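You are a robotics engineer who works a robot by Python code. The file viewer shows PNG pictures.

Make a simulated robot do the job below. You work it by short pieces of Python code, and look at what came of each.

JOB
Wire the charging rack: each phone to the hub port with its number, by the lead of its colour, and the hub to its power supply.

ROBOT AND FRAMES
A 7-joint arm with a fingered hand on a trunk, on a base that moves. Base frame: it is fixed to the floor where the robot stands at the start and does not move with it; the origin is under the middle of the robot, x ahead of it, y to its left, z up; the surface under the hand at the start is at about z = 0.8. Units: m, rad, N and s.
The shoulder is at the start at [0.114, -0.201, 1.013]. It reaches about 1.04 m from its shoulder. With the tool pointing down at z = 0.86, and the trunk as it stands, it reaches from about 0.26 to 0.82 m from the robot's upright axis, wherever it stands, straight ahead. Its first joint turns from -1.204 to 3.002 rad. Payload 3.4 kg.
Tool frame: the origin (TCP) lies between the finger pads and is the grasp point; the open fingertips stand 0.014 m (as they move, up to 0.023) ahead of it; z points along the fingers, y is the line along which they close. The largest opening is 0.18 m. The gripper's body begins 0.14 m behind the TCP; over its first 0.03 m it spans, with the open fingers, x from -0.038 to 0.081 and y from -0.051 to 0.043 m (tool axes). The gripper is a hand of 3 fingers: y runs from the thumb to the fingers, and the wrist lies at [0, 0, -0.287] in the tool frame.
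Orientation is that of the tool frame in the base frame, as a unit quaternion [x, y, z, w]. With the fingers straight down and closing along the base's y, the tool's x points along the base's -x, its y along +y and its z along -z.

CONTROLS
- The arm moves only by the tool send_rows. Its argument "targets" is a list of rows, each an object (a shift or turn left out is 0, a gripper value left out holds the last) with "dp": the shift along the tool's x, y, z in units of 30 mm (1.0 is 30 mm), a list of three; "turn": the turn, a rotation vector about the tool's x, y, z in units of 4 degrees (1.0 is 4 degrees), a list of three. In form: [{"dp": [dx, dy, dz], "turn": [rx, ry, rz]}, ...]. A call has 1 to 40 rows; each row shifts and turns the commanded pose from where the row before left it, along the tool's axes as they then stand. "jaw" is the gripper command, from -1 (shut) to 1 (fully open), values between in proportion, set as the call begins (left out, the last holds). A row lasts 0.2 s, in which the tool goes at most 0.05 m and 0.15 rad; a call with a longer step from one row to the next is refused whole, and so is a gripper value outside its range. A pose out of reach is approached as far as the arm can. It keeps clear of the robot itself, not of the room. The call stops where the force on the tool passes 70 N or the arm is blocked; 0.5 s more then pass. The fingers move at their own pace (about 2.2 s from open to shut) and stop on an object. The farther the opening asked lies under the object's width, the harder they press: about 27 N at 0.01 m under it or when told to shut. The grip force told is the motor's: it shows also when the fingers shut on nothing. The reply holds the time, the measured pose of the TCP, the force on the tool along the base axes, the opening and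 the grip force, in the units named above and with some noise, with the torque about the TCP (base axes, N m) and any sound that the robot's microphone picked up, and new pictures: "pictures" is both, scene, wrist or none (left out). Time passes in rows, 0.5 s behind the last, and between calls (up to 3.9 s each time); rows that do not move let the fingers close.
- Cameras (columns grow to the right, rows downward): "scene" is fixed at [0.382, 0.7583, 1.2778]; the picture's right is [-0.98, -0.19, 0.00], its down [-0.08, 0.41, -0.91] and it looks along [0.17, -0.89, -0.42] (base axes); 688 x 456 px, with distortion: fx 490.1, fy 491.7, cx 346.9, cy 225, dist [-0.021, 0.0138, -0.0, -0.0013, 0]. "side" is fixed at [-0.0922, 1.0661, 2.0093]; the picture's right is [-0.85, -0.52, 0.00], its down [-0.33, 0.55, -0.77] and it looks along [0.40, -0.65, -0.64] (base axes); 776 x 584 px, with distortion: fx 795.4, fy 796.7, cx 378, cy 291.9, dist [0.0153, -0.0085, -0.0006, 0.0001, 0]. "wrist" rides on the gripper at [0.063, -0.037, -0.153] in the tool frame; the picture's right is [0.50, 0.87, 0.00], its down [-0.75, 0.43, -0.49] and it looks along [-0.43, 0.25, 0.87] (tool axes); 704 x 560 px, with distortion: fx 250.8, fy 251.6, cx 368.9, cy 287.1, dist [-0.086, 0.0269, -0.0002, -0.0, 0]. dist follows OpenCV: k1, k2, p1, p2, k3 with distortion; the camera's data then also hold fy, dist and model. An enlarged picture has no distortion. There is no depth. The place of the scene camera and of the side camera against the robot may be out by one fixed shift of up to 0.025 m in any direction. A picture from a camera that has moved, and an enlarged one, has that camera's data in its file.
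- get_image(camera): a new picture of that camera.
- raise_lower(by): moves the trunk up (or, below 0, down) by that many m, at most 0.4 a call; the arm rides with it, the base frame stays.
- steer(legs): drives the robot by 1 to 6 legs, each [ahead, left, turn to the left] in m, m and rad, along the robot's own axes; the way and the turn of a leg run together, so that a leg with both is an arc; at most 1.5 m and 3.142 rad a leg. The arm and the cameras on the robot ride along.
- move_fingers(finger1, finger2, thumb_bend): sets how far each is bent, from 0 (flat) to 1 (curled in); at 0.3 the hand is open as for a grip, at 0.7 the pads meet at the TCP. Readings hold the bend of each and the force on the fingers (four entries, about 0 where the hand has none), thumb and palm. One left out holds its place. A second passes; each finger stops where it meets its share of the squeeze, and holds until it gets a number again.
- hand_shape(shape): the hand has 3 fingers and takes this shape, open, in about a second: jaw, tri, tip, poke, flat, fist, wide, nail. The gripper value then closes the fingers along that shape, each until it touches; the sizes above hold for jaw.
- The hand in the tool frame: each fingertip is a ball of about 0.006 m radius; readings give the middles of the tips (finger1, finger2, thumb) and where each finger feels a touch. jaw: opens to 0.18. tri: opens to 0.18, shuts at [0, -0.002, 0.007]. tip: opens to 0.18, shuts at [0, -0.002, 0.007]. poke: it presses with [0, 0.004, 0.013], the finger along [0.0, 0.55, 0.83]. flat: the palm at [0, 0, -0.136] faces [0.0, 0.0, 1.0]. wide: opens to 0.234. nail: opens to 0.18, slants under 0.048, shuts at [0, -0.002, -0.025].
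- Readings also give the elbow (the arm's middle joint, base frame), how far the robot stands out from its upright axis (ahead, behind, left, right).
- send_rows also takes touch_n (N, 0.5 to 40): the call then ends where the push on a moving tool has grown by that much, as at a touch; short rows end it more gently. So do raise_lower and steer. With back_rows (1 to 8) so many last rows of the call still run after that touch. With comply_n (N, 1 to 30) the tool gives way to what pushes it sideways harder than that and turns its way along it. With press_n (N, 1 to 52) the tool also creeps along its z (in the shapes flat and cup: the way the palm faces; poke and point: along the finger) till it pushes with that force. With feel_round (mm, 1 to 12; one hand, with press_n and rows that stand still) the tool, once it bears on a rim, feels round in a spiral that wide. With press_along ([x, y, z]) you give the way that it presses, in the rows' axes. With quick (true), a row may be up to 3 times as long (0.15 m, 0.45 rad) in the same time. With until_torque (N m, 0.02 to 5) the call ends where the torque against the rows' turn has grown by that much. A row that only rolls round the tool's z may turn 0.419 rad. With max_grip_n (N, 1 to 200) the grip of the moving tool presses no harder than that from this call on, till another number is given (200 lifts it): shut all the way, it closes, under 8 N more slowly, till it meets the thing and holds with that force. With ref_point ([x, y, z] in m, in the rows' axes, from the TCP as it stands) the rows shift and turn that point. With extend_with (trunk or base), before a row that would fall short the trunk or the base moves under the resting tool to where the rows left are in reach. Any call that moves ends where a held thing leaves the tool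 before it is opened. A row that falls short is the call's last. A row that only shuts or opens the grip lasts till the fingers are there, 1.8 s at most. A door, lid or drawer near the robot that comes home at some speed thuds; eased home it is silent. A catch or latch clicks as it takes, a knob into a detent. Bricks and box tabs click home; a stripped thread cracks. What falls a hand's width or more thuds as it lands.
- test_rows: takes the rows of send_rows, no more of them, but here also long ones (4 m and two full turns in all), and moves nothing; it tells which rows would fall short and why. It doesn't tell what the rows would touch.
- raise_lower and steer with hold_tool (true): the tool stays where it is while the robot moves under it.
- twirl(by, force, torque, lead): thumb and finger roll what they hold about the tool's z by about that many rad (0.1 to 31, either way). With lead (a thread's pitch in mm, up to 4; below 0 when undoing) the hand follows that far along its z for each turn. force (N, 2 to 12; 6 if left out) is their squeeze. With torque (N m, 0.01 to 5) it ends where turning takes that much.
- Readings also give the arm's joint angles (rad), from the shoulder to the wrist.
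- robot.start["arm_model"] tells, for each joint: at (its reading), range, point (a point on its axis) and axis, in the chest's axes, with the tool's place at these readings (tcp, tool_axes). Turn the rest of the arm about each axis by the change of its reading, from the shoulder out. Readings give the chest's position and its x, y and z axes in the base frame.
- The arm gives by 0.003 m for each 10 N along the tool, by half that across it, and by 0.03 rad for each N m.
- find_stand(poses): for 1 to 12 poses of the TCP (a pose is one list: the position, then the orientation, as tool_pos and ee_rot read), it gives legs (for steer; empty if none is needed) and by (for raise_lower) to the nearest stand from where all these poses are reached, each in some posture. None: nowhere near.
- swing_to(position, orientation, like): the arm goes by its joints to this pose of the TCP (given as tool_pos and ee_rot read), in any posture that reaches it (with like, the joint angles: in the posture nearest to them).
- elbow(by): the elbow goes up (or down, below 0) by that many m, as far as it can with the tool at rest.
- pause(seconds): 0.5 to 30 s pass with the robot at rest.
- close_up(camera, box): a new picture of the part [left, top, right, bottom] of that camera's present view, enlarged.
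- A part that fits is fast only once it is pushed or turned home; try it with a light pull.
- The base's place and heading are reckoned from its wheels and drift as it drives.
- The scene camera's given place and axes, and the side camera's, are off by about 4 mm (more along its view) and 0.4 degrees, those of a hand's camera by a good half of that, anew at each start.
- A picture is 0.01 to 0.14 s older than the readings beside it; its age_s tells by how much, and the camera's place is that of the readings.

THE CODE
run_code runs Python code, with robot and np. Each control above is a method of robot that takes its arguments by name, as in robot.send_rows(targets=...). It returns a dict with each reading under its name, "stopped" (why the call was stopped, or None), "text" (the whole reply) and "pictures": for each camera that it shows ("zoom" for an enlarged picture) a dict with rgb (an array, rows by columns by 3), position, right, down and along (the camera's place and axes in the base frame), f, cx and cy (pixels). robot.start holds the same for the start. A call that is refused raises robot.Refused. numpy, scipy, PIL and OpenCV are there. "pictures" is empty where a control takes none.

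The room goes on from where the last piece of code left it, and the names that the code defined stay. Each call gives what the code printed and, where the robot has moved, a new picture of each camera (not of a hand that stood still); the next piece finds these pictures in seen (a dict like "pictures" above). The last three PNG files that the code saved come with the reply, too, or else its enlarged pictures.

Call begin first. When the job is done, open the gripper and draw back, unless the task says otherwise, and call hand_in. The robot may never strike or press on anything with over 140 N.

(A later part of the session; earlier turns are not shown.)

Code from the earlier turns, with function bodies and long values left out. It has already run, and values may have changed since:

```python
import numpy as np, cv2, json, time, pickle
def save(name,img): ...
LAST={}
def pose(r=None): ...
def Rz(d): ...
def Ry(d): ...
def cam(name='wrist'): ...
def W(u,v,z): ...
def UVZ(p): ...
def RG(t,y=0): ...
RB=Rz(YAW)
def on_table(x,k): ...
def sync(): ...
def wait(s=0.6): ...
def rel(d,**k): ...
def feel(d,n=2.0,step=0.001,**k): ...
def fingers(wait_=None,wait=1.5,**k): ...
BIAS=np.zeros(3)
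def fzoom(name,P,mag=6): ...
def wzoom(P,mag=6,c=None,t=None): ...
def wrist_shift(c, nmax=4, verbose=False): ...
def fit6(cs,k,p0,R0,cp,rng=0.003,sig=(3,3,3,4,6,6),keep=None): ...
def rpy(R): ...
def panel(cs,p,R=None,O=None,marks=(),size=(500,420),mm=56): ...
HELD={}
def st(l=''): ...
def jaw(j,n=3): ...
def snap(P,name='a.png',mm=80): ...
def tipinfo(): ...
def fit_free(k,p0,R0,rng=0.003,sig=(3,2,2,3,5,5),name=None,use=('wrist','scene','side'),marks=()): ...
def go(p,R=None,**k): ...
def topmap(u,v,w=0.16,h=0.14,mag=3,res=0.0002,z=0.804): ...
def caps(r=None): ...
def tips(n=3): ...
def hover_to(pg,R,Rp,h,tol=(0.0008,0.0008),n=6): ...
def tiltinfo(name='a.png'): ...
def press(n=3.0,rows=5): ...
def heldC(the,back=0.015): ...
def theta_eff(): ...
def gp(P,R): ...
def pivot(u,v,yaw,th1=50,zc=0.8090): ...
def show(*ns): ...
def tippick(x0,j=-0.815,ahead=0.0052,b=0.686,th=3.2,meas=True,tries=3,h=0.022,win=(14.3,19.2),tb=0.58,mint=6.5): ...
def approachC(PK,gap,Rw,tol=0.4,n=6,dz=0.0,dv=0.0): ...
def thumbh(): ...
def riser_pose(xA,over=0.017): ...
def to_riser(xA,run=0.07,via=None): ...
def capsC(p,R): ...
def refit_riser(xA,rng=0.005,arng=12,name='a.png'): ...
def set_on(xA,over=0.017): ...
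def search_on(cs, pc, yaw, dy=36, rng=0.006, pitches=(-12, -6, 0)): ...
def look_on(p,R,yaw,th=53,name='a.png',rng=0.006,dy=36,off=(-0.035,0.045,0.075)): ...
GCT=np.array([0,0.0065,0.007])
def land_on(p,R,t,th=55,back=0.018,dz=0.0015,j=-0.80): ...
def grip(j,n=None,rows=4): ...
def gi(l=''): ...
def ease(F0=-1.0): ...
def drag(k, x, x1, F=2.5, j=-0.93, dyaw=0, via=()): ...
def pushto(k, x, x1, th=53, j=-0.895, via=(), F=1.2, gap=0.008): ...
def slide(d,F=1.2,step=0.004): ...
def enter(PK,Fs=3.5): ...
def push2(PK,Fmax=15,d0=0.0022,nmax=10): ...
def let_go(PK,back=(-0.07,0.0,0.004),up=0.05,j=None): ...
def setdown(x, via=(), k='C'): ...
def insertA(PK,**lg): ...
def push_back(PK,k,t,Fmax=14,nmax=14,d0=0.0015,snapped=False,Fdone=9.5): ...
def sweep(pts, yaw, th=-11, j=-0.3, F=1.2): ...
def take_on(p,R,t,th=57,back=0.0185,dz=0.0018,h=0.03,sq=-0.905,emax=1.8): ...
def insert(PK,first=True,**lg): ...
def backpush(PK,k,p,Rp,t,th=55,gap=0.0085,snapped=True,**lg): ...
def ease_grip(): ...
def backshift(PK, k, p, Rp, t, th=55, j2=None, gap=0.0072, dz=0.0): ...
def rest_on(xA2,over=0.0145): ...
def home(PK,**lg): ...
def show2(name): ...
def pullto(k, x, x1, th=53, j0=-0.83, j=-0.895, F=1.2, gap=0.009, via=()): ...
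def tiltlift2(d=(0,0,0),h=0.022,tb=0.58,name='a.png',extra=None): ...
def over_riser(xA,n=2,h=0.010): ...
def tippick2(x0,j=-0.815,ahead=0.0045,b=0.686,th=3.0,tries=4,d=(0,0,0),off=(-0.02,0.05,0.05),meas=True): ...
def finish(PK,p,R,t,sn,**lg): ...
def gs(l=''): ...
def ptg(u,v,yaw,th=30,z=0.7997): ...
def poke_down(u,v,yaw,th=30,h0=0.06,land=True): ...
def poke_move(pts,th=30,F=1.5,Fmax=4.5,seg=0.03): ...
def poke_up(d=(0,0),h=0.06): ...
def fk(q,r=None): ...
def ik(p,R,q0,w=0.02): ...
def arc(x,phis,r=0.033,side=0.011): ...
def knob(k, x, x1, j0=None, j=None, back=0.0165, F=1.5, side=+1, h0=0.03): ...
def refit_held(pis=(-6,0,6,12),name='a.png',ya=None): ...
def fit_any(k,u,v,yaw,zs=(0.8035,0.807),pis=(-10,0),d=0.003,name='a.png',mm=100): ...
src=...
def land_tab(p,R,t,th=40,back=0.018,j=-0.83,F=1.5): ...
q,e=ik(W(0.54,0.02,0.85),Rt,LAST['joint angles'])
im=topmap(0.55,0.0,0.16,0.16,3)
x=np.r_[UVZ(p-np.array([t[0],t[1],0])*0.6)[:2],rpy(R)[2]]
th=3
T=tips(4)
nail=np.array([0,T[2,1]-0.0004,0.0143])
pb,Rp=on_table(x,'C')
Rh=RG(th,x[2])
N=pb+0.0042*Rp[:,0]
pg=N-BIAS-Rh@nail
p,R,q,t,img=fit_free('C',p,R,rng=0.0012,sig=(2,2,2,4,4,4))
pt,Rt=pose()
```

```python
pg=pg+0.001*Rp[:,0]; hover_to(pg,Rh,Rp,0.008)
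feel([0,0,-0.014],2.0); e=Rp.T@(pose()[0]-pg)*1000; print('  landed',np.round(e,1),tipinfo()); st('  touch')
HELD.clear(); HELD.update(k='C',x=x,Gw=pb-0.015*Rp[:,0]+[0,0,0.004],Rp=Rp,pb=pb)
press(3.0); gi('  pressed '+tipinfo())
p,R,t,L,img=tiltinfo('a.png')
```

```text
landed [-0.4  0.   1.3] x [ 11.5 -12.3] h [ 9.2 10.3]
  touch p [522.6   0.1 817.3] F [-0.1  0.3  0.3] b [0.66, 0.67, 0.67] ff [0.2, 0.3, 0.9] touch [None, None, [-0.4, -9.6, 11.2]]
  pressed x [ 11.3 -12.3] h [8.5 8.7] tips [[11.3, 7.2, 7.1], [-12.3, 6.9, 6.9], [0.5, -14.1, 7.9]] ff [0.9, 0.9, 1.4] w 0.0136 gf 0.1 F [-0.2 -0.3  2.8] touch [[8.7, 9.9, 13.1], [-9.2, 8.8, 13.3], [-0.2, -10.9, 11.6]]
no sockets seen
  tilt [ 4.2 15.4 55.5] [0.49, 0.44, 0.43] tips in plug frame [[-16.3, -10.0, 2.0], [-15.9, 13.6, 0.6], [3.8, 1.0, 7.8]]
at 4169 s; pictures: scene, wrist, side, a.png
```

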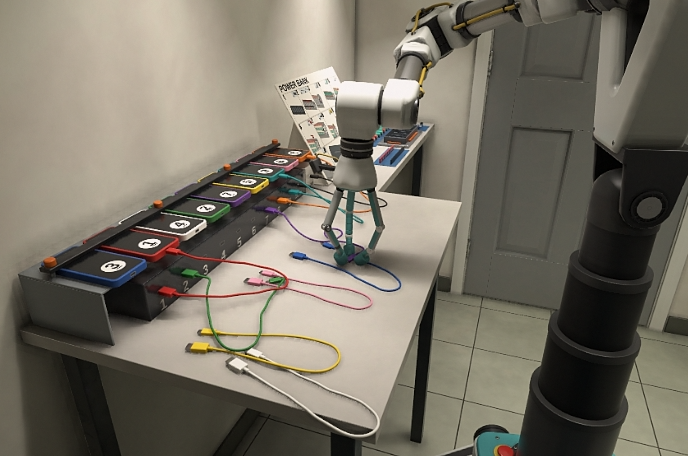

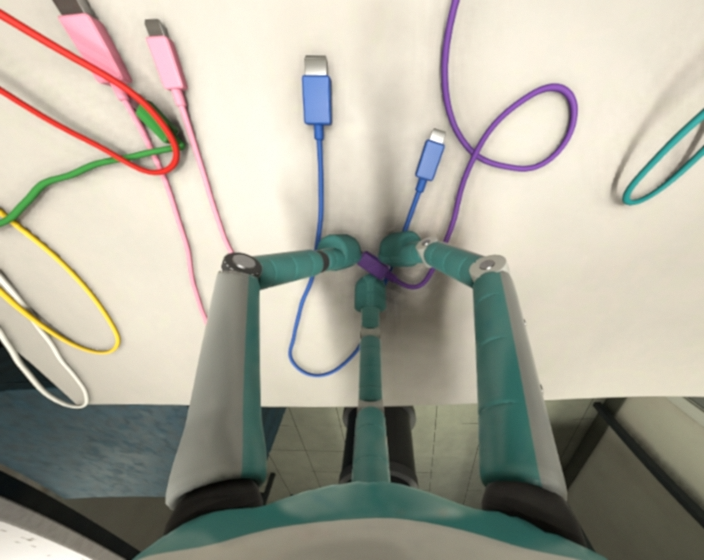

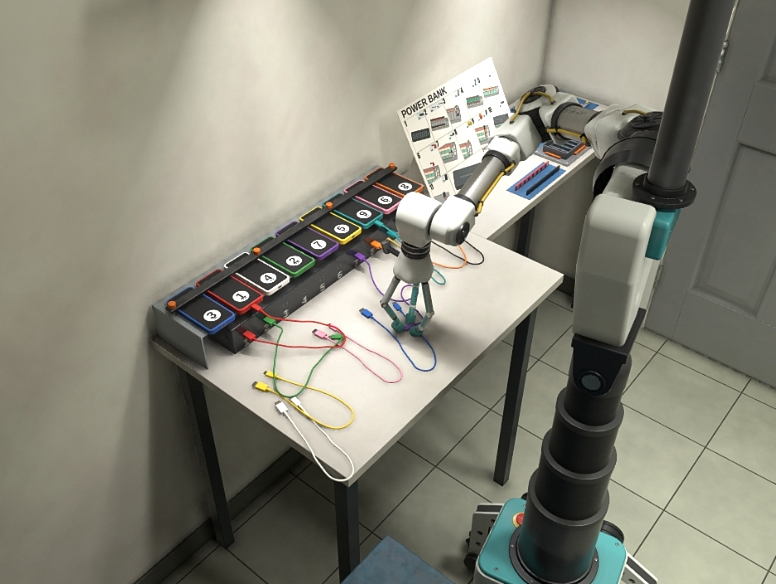

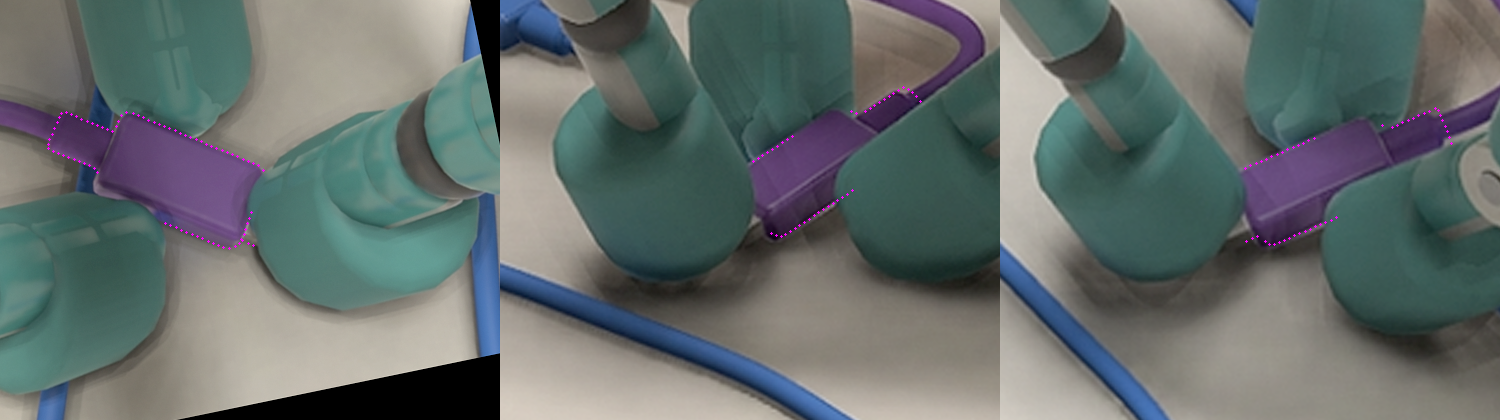

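```python
grip(-0.875,None,3); gs('closed'); wait(1.0); gs('closed'); print(LAST.get('grasp_force'),np.round(UVZ(LAST['mean force']),1),tipinfo())
p,R,t,L,img=tiltinfo('a.png')
```

```text
closed x [10.5 -9.9] y [ 3.1  4.6 -7.1] ff [8.0, 8.1, 7.6] w 0.0147 touch [[6.2, 3.5, 5.6], [-5.7, 4.1, 6.0], [-0.4, -6.4, 8.9]]
closed x [ 9.5 -9.9] y [ 4.3  4.6 -7.1] ff [7.6, 7.4, 6.9] w 0.0148 touch [[6.2, 4.3, 6.1], [-5.4, 4.1, 6.0], [-1.0, -5.8, 9.1]]
9.6 [0.4 0.  3.4] x [ 9.5 -9.9] h [ 9.6 10. ]
no sockets seen
  tilt [-0.3 14.  51.7] [0.39, 0.48, 0.2] tips in plug frame [[-13.2, -9.0, 3.0], [-14.8, 10.3, 3.2], [-3.5, 0.7, 8.3]]
at 4172 s; pictures: scene, wrist, side, a.png
```

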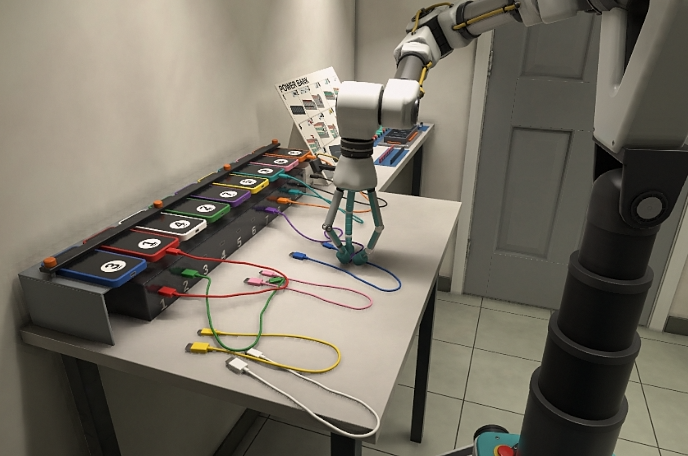

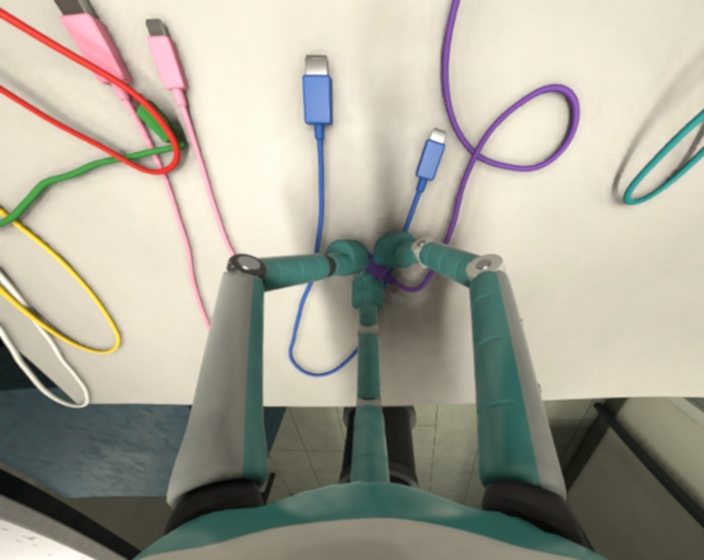

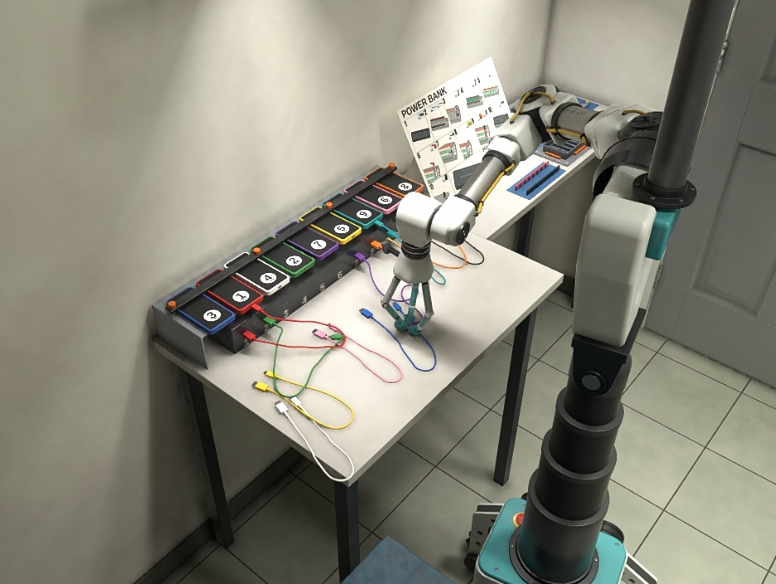

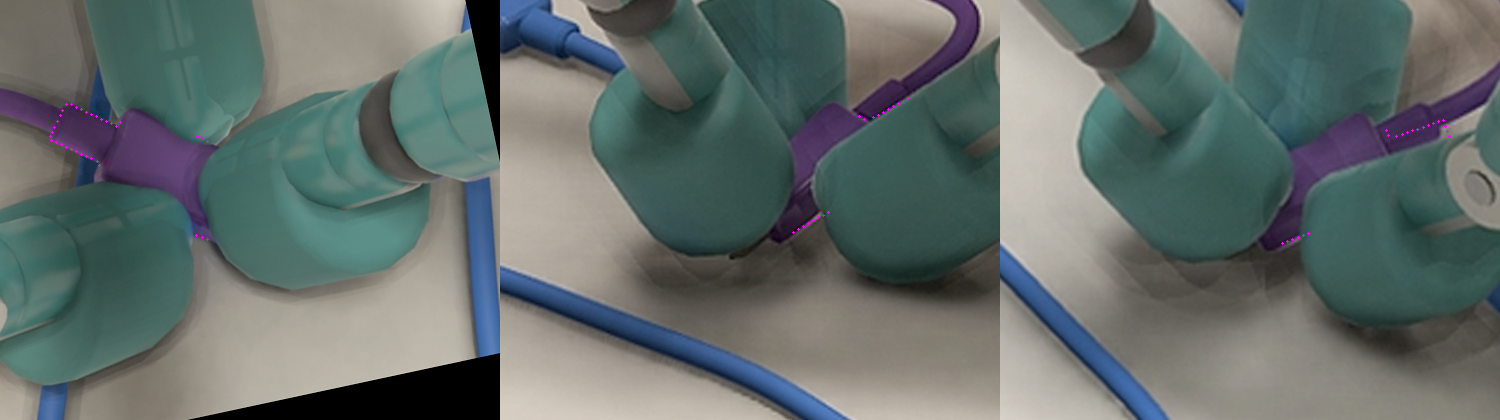

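```python
import time
gi('now')
rel([0,0,0.003],step=0.001,lrn=False); gi('up3')
rel([0,0,0.003],step=0.001,lrn=False); gi('up6'); print(tipinfo())
snap(W(0.522,0.0,0.81),'a.png',70)
```

```text
now tips [[9.5, 4.3, 6.2], [-9.9, 4.6, 5.7], [0.4, -7.1, 4.1]] ff [7.7, 7.3, 6.9] w 0.0148 gf 9.5 F [0.  0.2 3.6] touch [[5.9, 4.3, 6.0], [-5.8, 3.3, 6.0], [-0.5, -7.0, 9.0]]
up3 tips [[10.5, 3.5, 6.2], [-9.9, 4.6, 5.7], [-0.4, -8.0, 4.3]] ff [7.5, 7.5, 5.6] w 0.0147 gf 9.4 F [-0.2 -0.  -0.2] touch [[5.6, 3.2, 5.9], [-5.7, 4.4, 5.7], [-0.8, -7.2, 9.4]]
up6 tips [[9.7, 4.0, 5.4], [-9.9, 4.6, 5.7], [-0.4, -6.5, 4.4]] ff [7.3, 7.3, 4.7] w 0.0144 gf 9.1 F [-0.1 -0.1 -0.1] touch [[6.1, 3.4, 5.6], [-6.4, 3.7, 6.1], [-1.6, -7.9, 9.6]]
x [ 9.7 -9.9] h [14.1 13.8]
at 4176 s; pictures: scene, wrist, side, a.png
```

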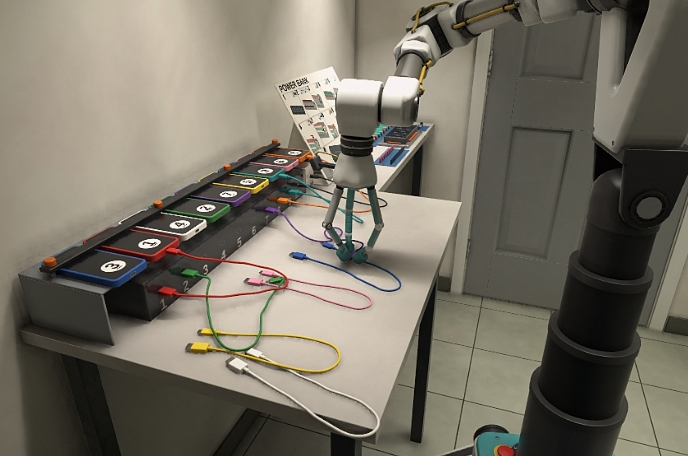

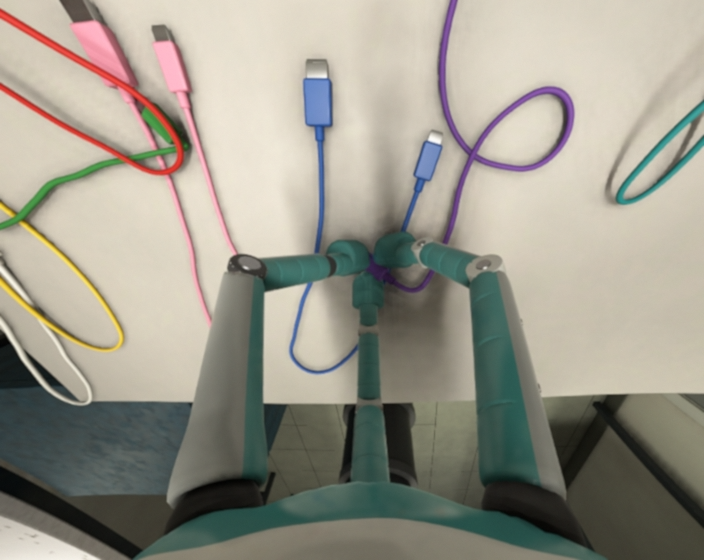

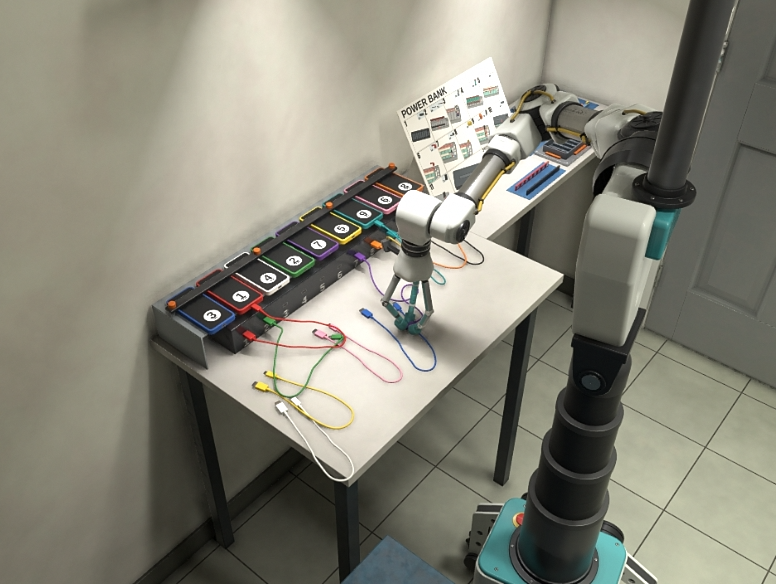

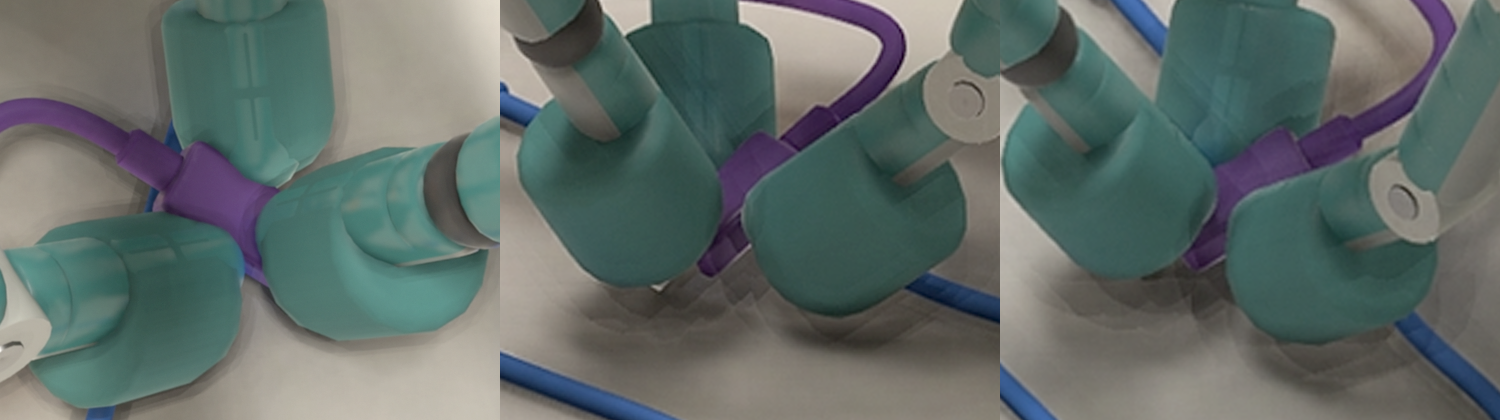

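```python
pt,Rt=pose(); c=cam(); t,n=wrist_shift(c); print(t,n)
Gt=np.array([0,0.0036,0.0058]); Gw=pt+t+Rt@Gt
cs=[wzoom(Gw,6,c,t),fzoom('scene',Gw),fzoom('side',Gw)]
print('hand rpy',rpy(Rt), 'G',UVZ(Gw))
best=[]
for ya in (55,70,85,100):
    for pi in (10,25,40,55):
        Rn=RB@Rz(ya)@Ry(pi)
        p,R,q,O=fit6(cs,'C',Gw+0.012*Rn[:,0],Rn,caps(),rng=0.003,sig=(4,3,3,15,8,8))
        s=sum(x[1]*w for x,w in zip(q,(1.3,1,1))); best.append((s,p,R,O,q)); print(ya,pi,round(s,2),rpy(R),q,np.round(R.T@(Gw-p)*1000,1))
s,p,R,O,q=max(best,key=lambda b:b[0]); save('a.png',panel(cs,p,R,O))
```

```text
no sockets seen
[0. 0. 0.] 0
hand rpy [-176.9   -0.   -35.1] G [ 0.5226 -0.0032  0.8134]
55 10 1.38 [16.2 10.9 48.8] [(107, 0.42), (34, 0.44), (41, 0.39)] [-13.1   0.4  -2.2]
55 25 1.26 [ 7.4 25.5 54.9] [(76, 0.44), (47, 0.38), (46, 0.31)] [-13.1  -0.1   1.3]
55 40 1.26 [ 7.9 25.8 54.9] [(78, 0.44), (47, 0.38), (47, 0.31)] [-13.1  -0.    1.3]
55 55 0.91 [22.7 50.5 68.3] [(102, 0.4), (108, 0.19), (107, 0.2)] [-9.3  0.8 -1.6]
70 10 1.36 [ 8.4 22.5 58.9] [(70, 0.27), (46, 0.52), (55, 0.49)] [-14.8  -0.9   0.6]
70 25 1.35 [ 8.7 23.2 58.5] [(70, 0.27), (45, 0.52), (50, 0.48)] [-14.8  -0.8   0.8]
70 40 1.11 [-9.7 30.1 57. ] [(59, 0.36), (89, 0.29), (88, 0.35)] [-14.8  -0.9   1.9]
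70 55 1.04 [-4.  41.9 63.3] [(64, 0.45), (85, 0.19), (98, 0.26)] [-14.2  -2.1   4.2]
85 10 0.71 [-15.5   9.1  86.4] [(50, 0.21), (29, 0.31), (23, 0.13)] [-10.8   1.9   2.7]
85 25 0.72 [-7.2 19.3 80.1] [(56, 0.13), (67, 0.28), (87, 0.27)] [-13.6  -2.6   2.9]
85 40 0.79 [-3.7 37.7 73.2] [(75, 0.28), (109, 0.21), (124, 0.22)] [-12.7  -2.6   0.3]
85 55 0.77 [-0.1 47.4 72.6] [(59, 0.31), (116, 0.18), (129, 0.19)] [-14.4  -2.2   2.6]
100 10 0.77 [ 0.4  7.  97.3] [(58, 0.18), (29, 0.28), (40, 0.26)] [-10.9   2.   -0.5]
100 25 0.78 [-2.8 11.2 95.1] [(44, 0.15), (35, 0.31), (47, 0.27)] [-10.7   2.3  -0.2]
100 40 0.54 [-5.1 33.4 94.5] [(53, 0.13), (103, 0.2), (122, 0.17)] [-14.5  -3.1   1.4]
100 55 0.75 [28.3 57.5 88.3] [(64, 0.29), (111, 0.19), (140, 0.18)] [-15.4  -1.8   3.5]
at 4176 s; pictures: a.png
```

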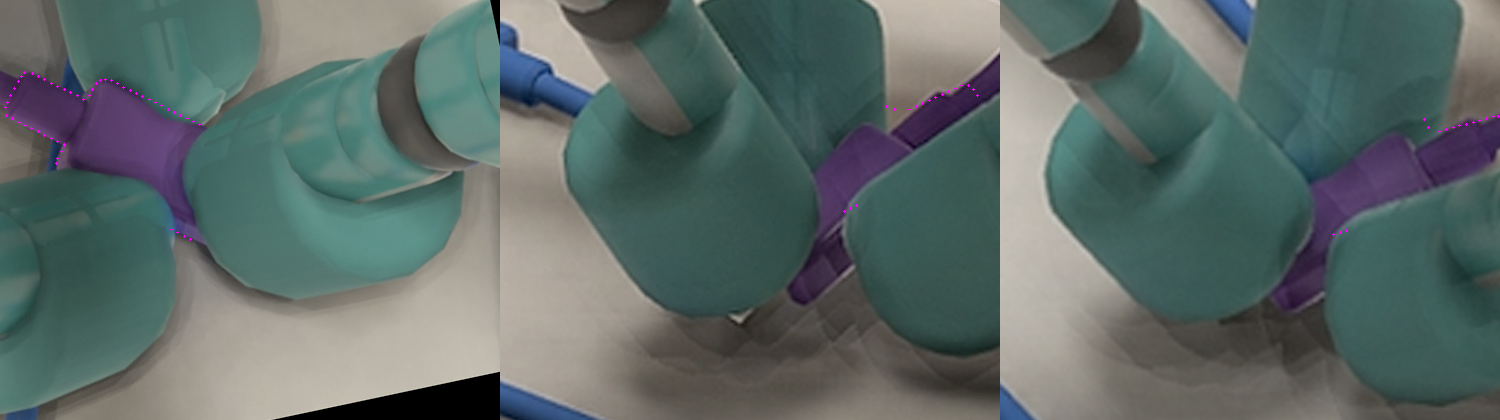

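```python
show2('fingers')
print({k:v for k,v in LAST.items() if k not in ('pictures','text')})
rel([0,0,0.008],step=0.002,lrn=False); gi('up14')
```

```text
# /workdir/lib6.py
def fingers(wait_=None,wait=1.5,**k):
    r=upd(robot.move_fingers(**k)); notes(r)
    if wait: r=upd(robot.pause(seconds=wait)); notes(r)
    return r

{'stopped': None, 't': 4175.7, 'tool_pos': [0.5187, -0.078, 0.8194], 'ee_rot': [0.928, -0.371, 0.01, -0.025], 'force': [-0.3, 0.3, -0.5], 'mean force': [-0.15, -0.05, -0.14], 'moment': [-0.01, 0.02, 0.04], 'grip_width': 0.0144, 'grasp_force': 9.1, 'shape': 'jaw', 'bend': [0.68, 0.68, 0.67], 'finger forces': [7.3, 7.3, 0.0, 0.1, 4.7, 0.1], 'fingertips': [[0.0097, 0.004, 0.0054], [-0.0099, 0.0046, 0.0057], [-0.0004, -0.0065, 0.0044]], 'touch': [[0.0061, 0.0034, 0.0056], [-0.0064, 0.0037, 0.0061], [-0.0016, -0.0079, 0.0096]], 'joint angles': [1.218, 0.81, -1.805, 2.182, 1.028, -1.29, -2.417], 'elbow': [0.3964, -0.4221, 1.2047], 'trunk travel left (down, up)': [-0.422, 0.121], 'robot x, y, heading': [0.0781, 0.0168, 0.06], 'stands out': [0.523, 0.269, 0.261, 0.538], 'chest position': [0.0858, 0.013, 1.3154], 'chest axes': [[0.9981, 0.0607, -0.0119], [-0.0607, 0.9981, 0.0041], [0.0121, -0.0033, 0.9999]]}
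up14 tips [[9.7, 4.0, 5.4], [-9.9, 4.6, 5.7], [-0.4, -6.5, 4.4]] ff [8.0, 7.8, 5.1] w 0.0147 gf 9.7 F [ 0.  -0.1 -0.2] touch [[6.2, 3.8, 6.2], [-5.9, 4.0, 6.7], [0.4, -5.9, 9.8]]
at 4178 s; pictures: scene, wrist, side
```

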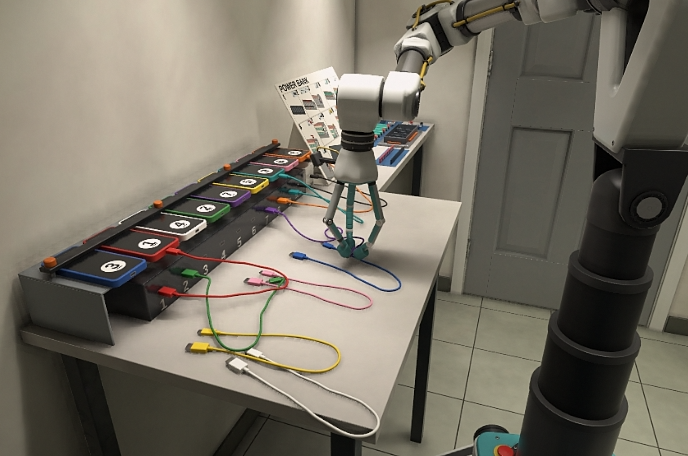

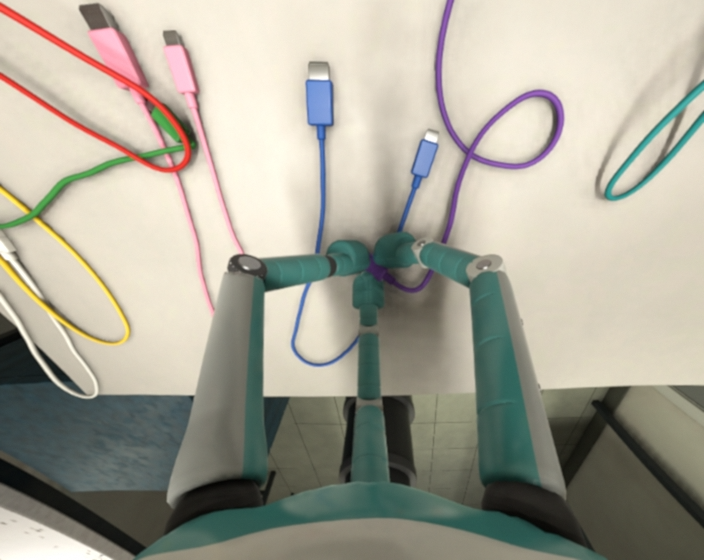

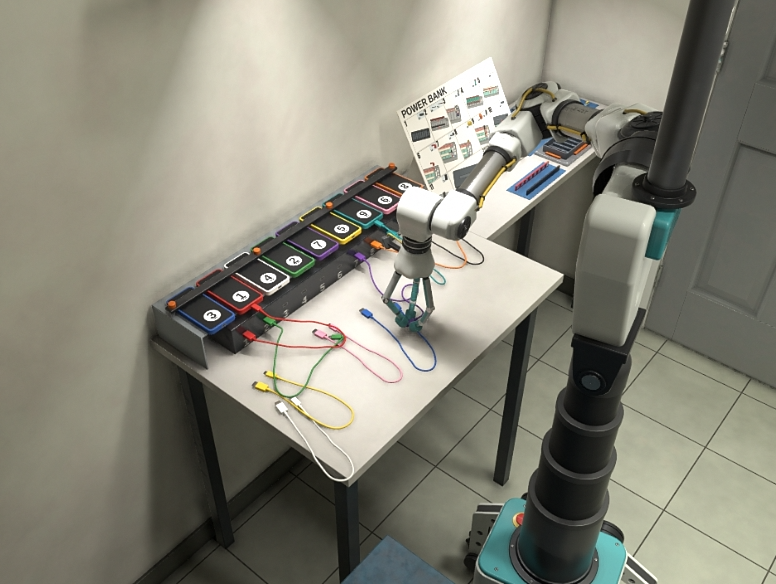

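```python
def fitC(pis,ya=None,name='a.png',back=0.013):
    pt,Rt=pose(); c=cam(); t,n=wrist_shift(c,verbose=False)
    T=[a for a in (LAST.get('touch') or [])[:2] if a is not None]
    Gt=np.mean(T,0) if len(T)==2 else np.array([0,0.0036,0.0058]); Gt[0]=np.mean(np.array(LAST['fingertips'])[:2,0])
    Gw=pt+t+Rt@Gt
    cs=[wzoom(Gw,6,c,t),fzoom('scene',Gw),fzoom('side',Gw)]
    best=[]
    for th in pis:
        a=np.radians(th); Rl=np.array([[0,-np.cos(a),np.sin(a)],[-1,0,0],[0,-np.sin(a),-np.cos(a)]]).T
        if np.linalg.det(Rl)<0: Rl[:,1]*=-1
        Rn=Rt@Rl
        p,R,q,O=fit6(cs,'C',Gw+back*Rn[:,0],Rn,caps(),rng=0.0024,sig=(3,2,2,6,8,5))
        s=sum(x[1]*w for x,w in zip(q,(1.3,1,1))); best.append((s,p,R,O,q)); al=Rt.T@R[:,0]
        print('  ',th,round(s,2),rpy(R),q,np.round(R.T@(Gw-p)*1000,1),'theta',round(np.degrees(np.arctan2(al[2],-al[1])),1))
    s,p,R,O,q=max(best,key=lambda b:b[0]); img=panel(cs,p,R,O)
    if name: save(name,img)
    HELD.update(k='C',G=Gt,p=Rt.T@(p-t-pt),R=Rt.T@R,t=t,cs=cs,img=img)
    return p,R
fingers(thumb_bend=0.685,wait=0.5); gi('0.685'); print(LAST['bend'])
p,R=fitC((20,30,40))
```

```text
0.685 tips [[9.1, 2.5, 6.3], [-10.3, 3.0, 6.4], [0.3, -14.6, 8.2]] ff [7.8, 7.8, 1.7] w 0.0049 gf 8.8 F [0.1 0.  0.2] touch [[4.9, 2.8, 6.1], [-7.5, 3.0, 5.7], [0.0, -9.6, 11.1]]
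[0.69, 0.68, 0.68]
no sockets seen
   20 1.26 [-11.8  18.2  50.8] [(118, 0.45), (77, 0.37), (115, 0.3)] [-12.4  -1.4   1.8] theta 21.4
   30 1.37 [ 3.1 29.  55.2] [(131, 0.48), (94, 0.38), (124, 0.37)] [-12.7  -0.3   0.5] theta 32.1
   40 1.36 [ 2.9 29.1 55.3] [(133, 0.48), (92, 0.37), (123, 0.37)] [-12.7  -0.4   0.5] theta 32.2
at 4179 s; pictures: scene, wrist, side, a.png
```

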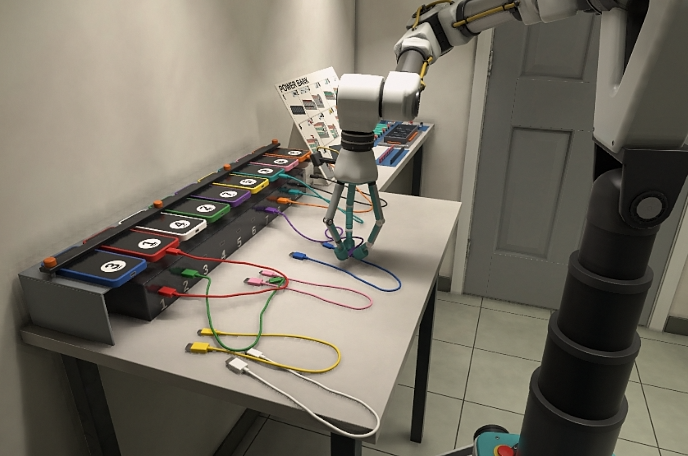

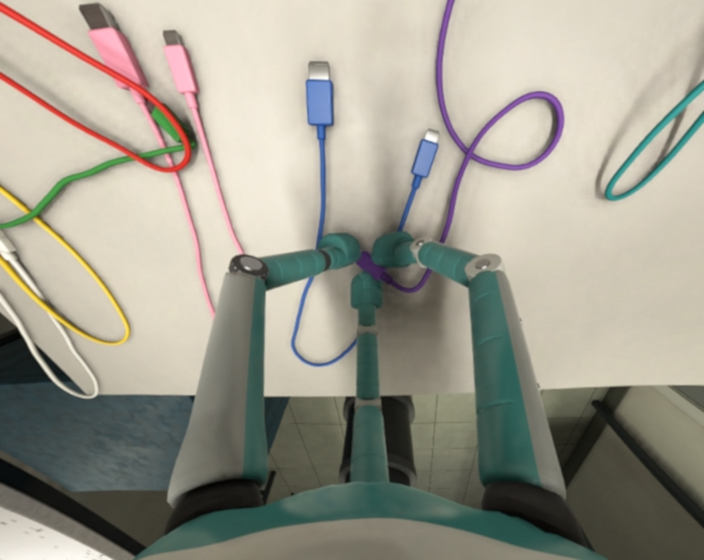

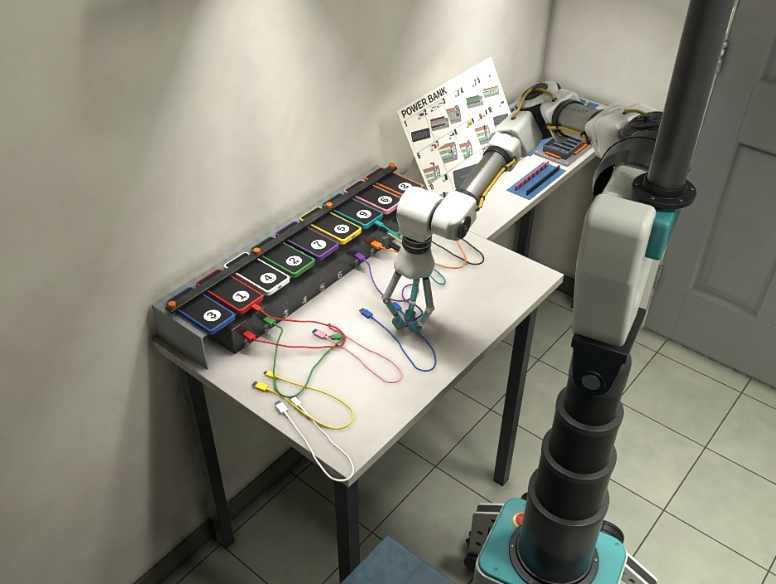

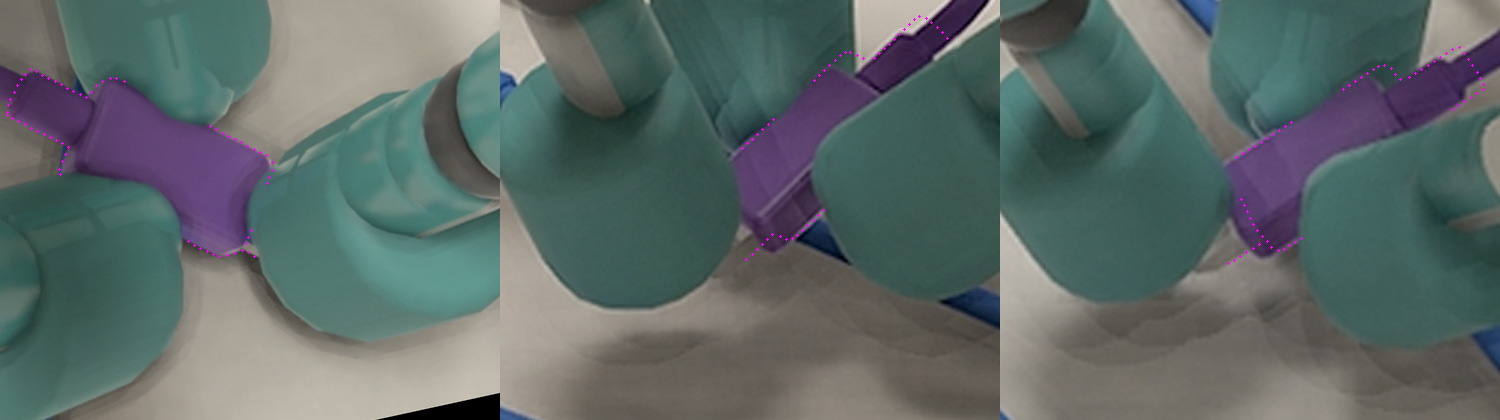

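```python
fingers(thumb_bend=0.70,wait=0.5); gi('0.70'); print(LAST['bend'])
if min(LAST['finger forces'][:2])>3:
    fingers(thumb_bend=0.712,wait=0.5); gi('0.712'); print(LAST['bend'])
p,R=fitC((30,40,50))
```

```text
0.70 tips [[5.9, 5.8, 6.2], [-8.6, -1.3, 4.9], [0.5, -5.6, 7.2]] ff [6.5, 7.4, 0.0] w 0.0 gf 6.7 F [ 0.4  0.1 -0.2] touch [[3.7, 7.9, 12.1], [-6.4, 0.7, 11.0], None]
[0.7, 0.7, 0.7]
0.712 tips [[6.7, 5.3, 6.0], [-8.6, -1.3, 4.9], [0.5, -5.2, 6.8]] ff [6.7, 7.7, 0.0] w 0.0 gf 7.1 F [ 0.  -0.  -0.2] touch [[3.9, 7.5, 12.5], [-6.3, 1.5, 11.1], None]
[0.7, 0.7, 0.71]
no sockets seen
   30 0.94 [-3.3 34.5 46.8] [(58, 0.23), (6, 0.52), (18, 0.12)] [-11.1  -1.5  -2.7] theta 37.9
   40 0.54 [ 0.5 42.  55.3] [(41, 0.23), (45, 0.1), (52, 0.14)] [-14.1   0.1  -0.9] theta 45.0
   50 1.07 [-7.7 43.4 41.4] [(70, 0.45), (31, 0.11), (7, 0.37)] [-8.4 -2.5  4. ] theta 47.3
at 4183 s; pictures: scene, wrist, side, a.png
```

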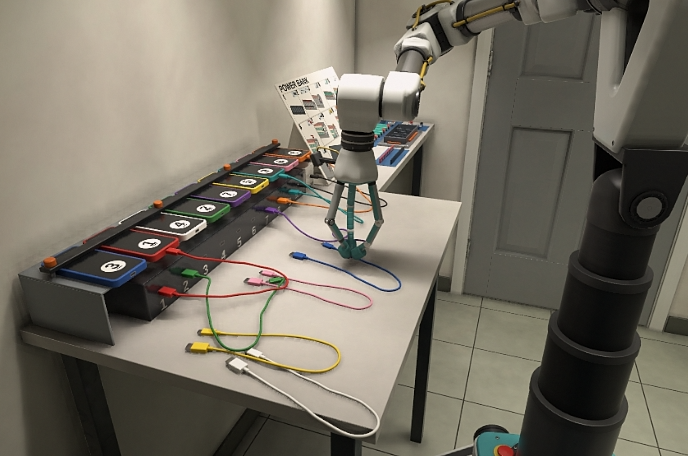

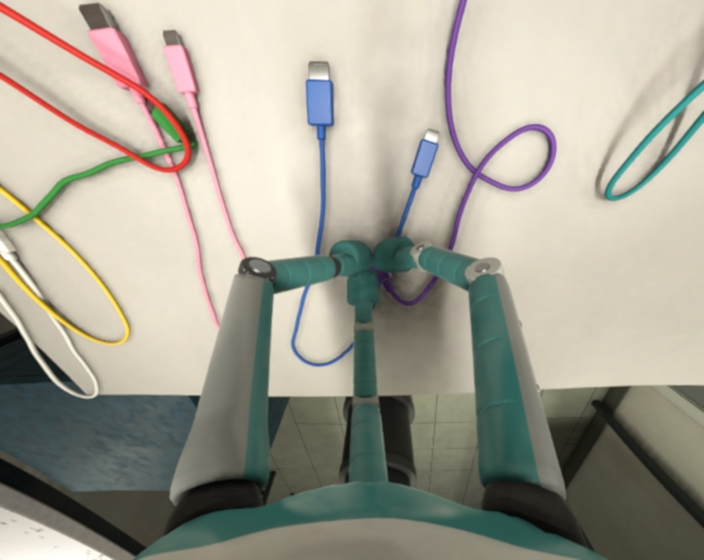

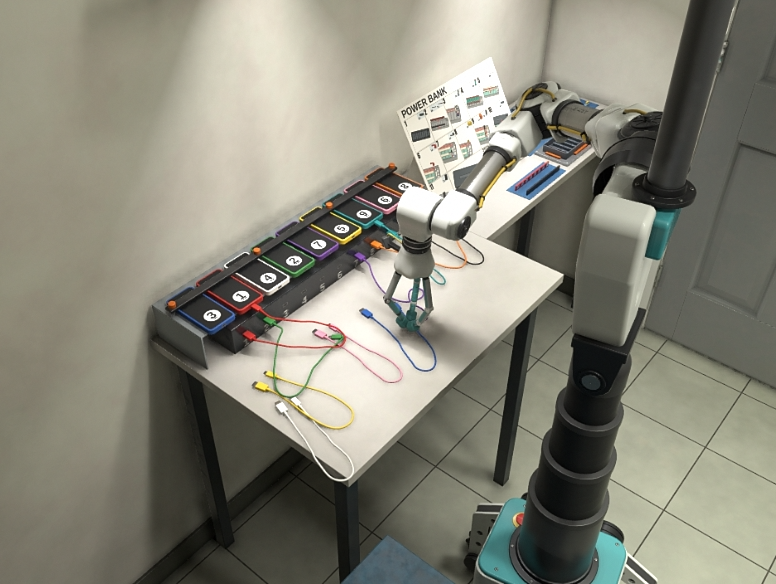

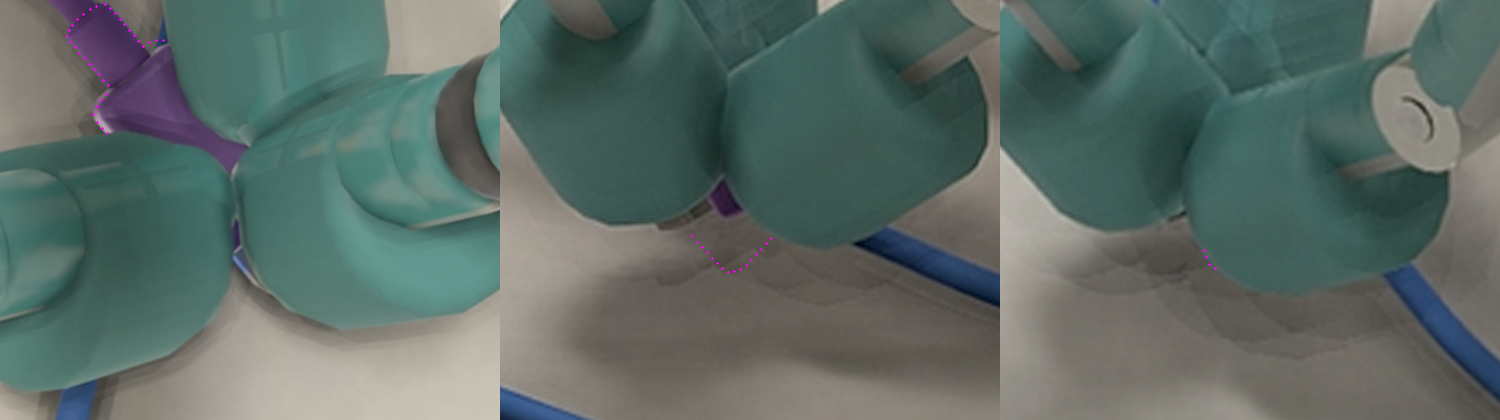

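```python
s=rel([0,0,-0.014],step=0.0015,touch_n=1.0,lrn=False); gi('down'); print(s,tipinfo(),UVZ(pose()[0]))
import re,glob
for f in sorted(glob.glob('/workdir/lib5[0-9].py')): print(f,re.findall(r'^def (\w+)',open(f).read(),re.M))
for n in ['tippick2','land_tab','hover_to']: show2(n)
print(GCT)
snap(W(0.522,0.0,0.805),'a.png',70)
```

```text
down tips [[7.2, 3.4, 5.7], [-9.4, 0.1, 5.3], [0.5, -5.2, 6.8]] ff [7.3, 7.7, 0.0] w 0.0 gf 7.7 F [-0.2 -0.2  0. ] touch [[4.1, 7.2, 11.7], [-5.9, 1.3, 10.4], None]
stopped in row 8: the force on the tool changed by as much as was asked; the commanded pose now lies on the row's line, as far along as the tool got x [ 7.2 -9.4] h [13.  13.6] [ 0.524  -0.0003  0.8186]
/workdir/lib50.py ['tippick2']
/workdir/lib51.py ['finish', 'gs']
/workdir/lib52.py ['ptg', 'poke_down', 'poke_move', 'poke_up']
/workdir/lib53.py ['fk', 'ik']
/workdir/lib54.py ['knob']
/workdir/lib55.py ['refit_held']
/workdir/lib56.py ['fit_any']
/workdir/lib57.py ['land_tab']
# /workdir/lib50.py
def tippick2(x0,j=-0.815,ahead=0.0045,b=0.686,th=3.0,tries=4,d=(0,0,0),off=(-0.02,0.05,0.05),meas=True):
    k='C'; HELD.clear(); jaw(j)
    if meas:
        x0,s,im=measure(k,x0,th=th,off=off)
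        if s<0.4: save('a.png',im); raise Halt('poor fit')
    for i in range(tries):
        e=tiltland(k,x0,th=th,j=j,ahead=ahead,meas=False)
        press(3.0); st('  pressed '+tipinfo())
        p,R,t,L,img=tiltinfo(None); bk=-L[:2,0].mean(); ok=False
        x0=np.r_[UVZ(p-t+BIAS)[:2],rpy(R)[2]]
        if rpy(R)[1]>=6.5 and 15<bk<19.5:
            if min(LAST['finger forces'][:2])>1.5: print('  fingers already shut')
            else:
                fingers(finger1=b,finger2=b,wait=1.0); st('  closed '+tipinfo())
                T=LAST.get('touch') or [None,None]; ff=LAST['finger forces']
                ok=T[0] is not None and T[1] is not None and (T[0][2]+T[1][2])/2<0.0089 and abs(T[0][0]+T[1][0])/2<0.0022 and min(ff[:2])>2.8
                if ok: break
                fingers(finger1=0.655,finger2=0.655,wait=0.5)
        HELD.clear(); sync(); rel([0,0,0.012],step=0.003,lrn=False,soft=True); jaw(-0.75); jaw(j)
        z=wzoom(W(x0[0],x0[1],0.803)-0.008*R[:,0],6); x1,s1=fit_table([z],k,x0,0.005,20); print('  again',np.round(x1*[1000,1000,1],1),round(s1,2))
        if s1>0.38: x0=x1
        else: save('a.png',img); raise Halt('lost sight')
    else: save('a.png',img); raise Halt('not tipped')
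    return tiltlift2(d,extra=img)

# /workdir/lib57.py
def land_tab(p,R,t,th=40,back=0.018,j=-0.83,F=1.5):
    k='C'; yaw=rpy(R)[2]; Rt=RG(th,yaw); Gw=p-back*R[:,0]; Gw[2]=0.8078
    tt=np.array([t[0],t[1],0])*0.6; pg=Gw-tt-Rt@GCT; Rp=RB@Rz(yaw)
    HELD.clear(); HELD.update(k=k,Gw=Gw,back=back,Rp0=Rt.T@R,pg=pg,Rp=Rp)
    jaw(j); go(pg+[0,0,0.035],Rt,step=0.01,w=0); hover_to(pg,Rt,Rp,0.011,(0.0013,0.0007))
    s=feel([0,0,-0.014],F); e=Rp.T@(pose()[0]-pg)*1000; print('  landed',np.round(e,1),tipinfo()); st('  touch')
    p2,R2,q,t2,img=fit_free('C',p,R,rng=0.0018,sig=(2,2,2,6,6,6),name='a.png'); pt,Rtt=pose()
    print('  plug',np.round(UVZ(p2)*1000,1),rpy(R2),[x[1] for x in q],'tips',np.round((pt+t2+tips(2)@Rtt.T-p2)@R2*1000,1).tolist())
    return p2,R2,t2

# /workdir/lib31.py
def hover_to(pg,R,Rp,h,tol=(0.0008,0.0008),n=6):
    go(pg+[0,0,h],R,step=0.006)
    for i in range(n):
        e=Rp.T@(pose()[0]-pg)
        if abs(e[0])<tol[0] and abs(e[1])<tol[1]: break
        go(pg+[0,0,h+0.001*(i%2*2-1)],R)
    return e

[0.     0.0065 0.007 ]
at 4185 s; pictures: scene, wrist, side, a.png
```

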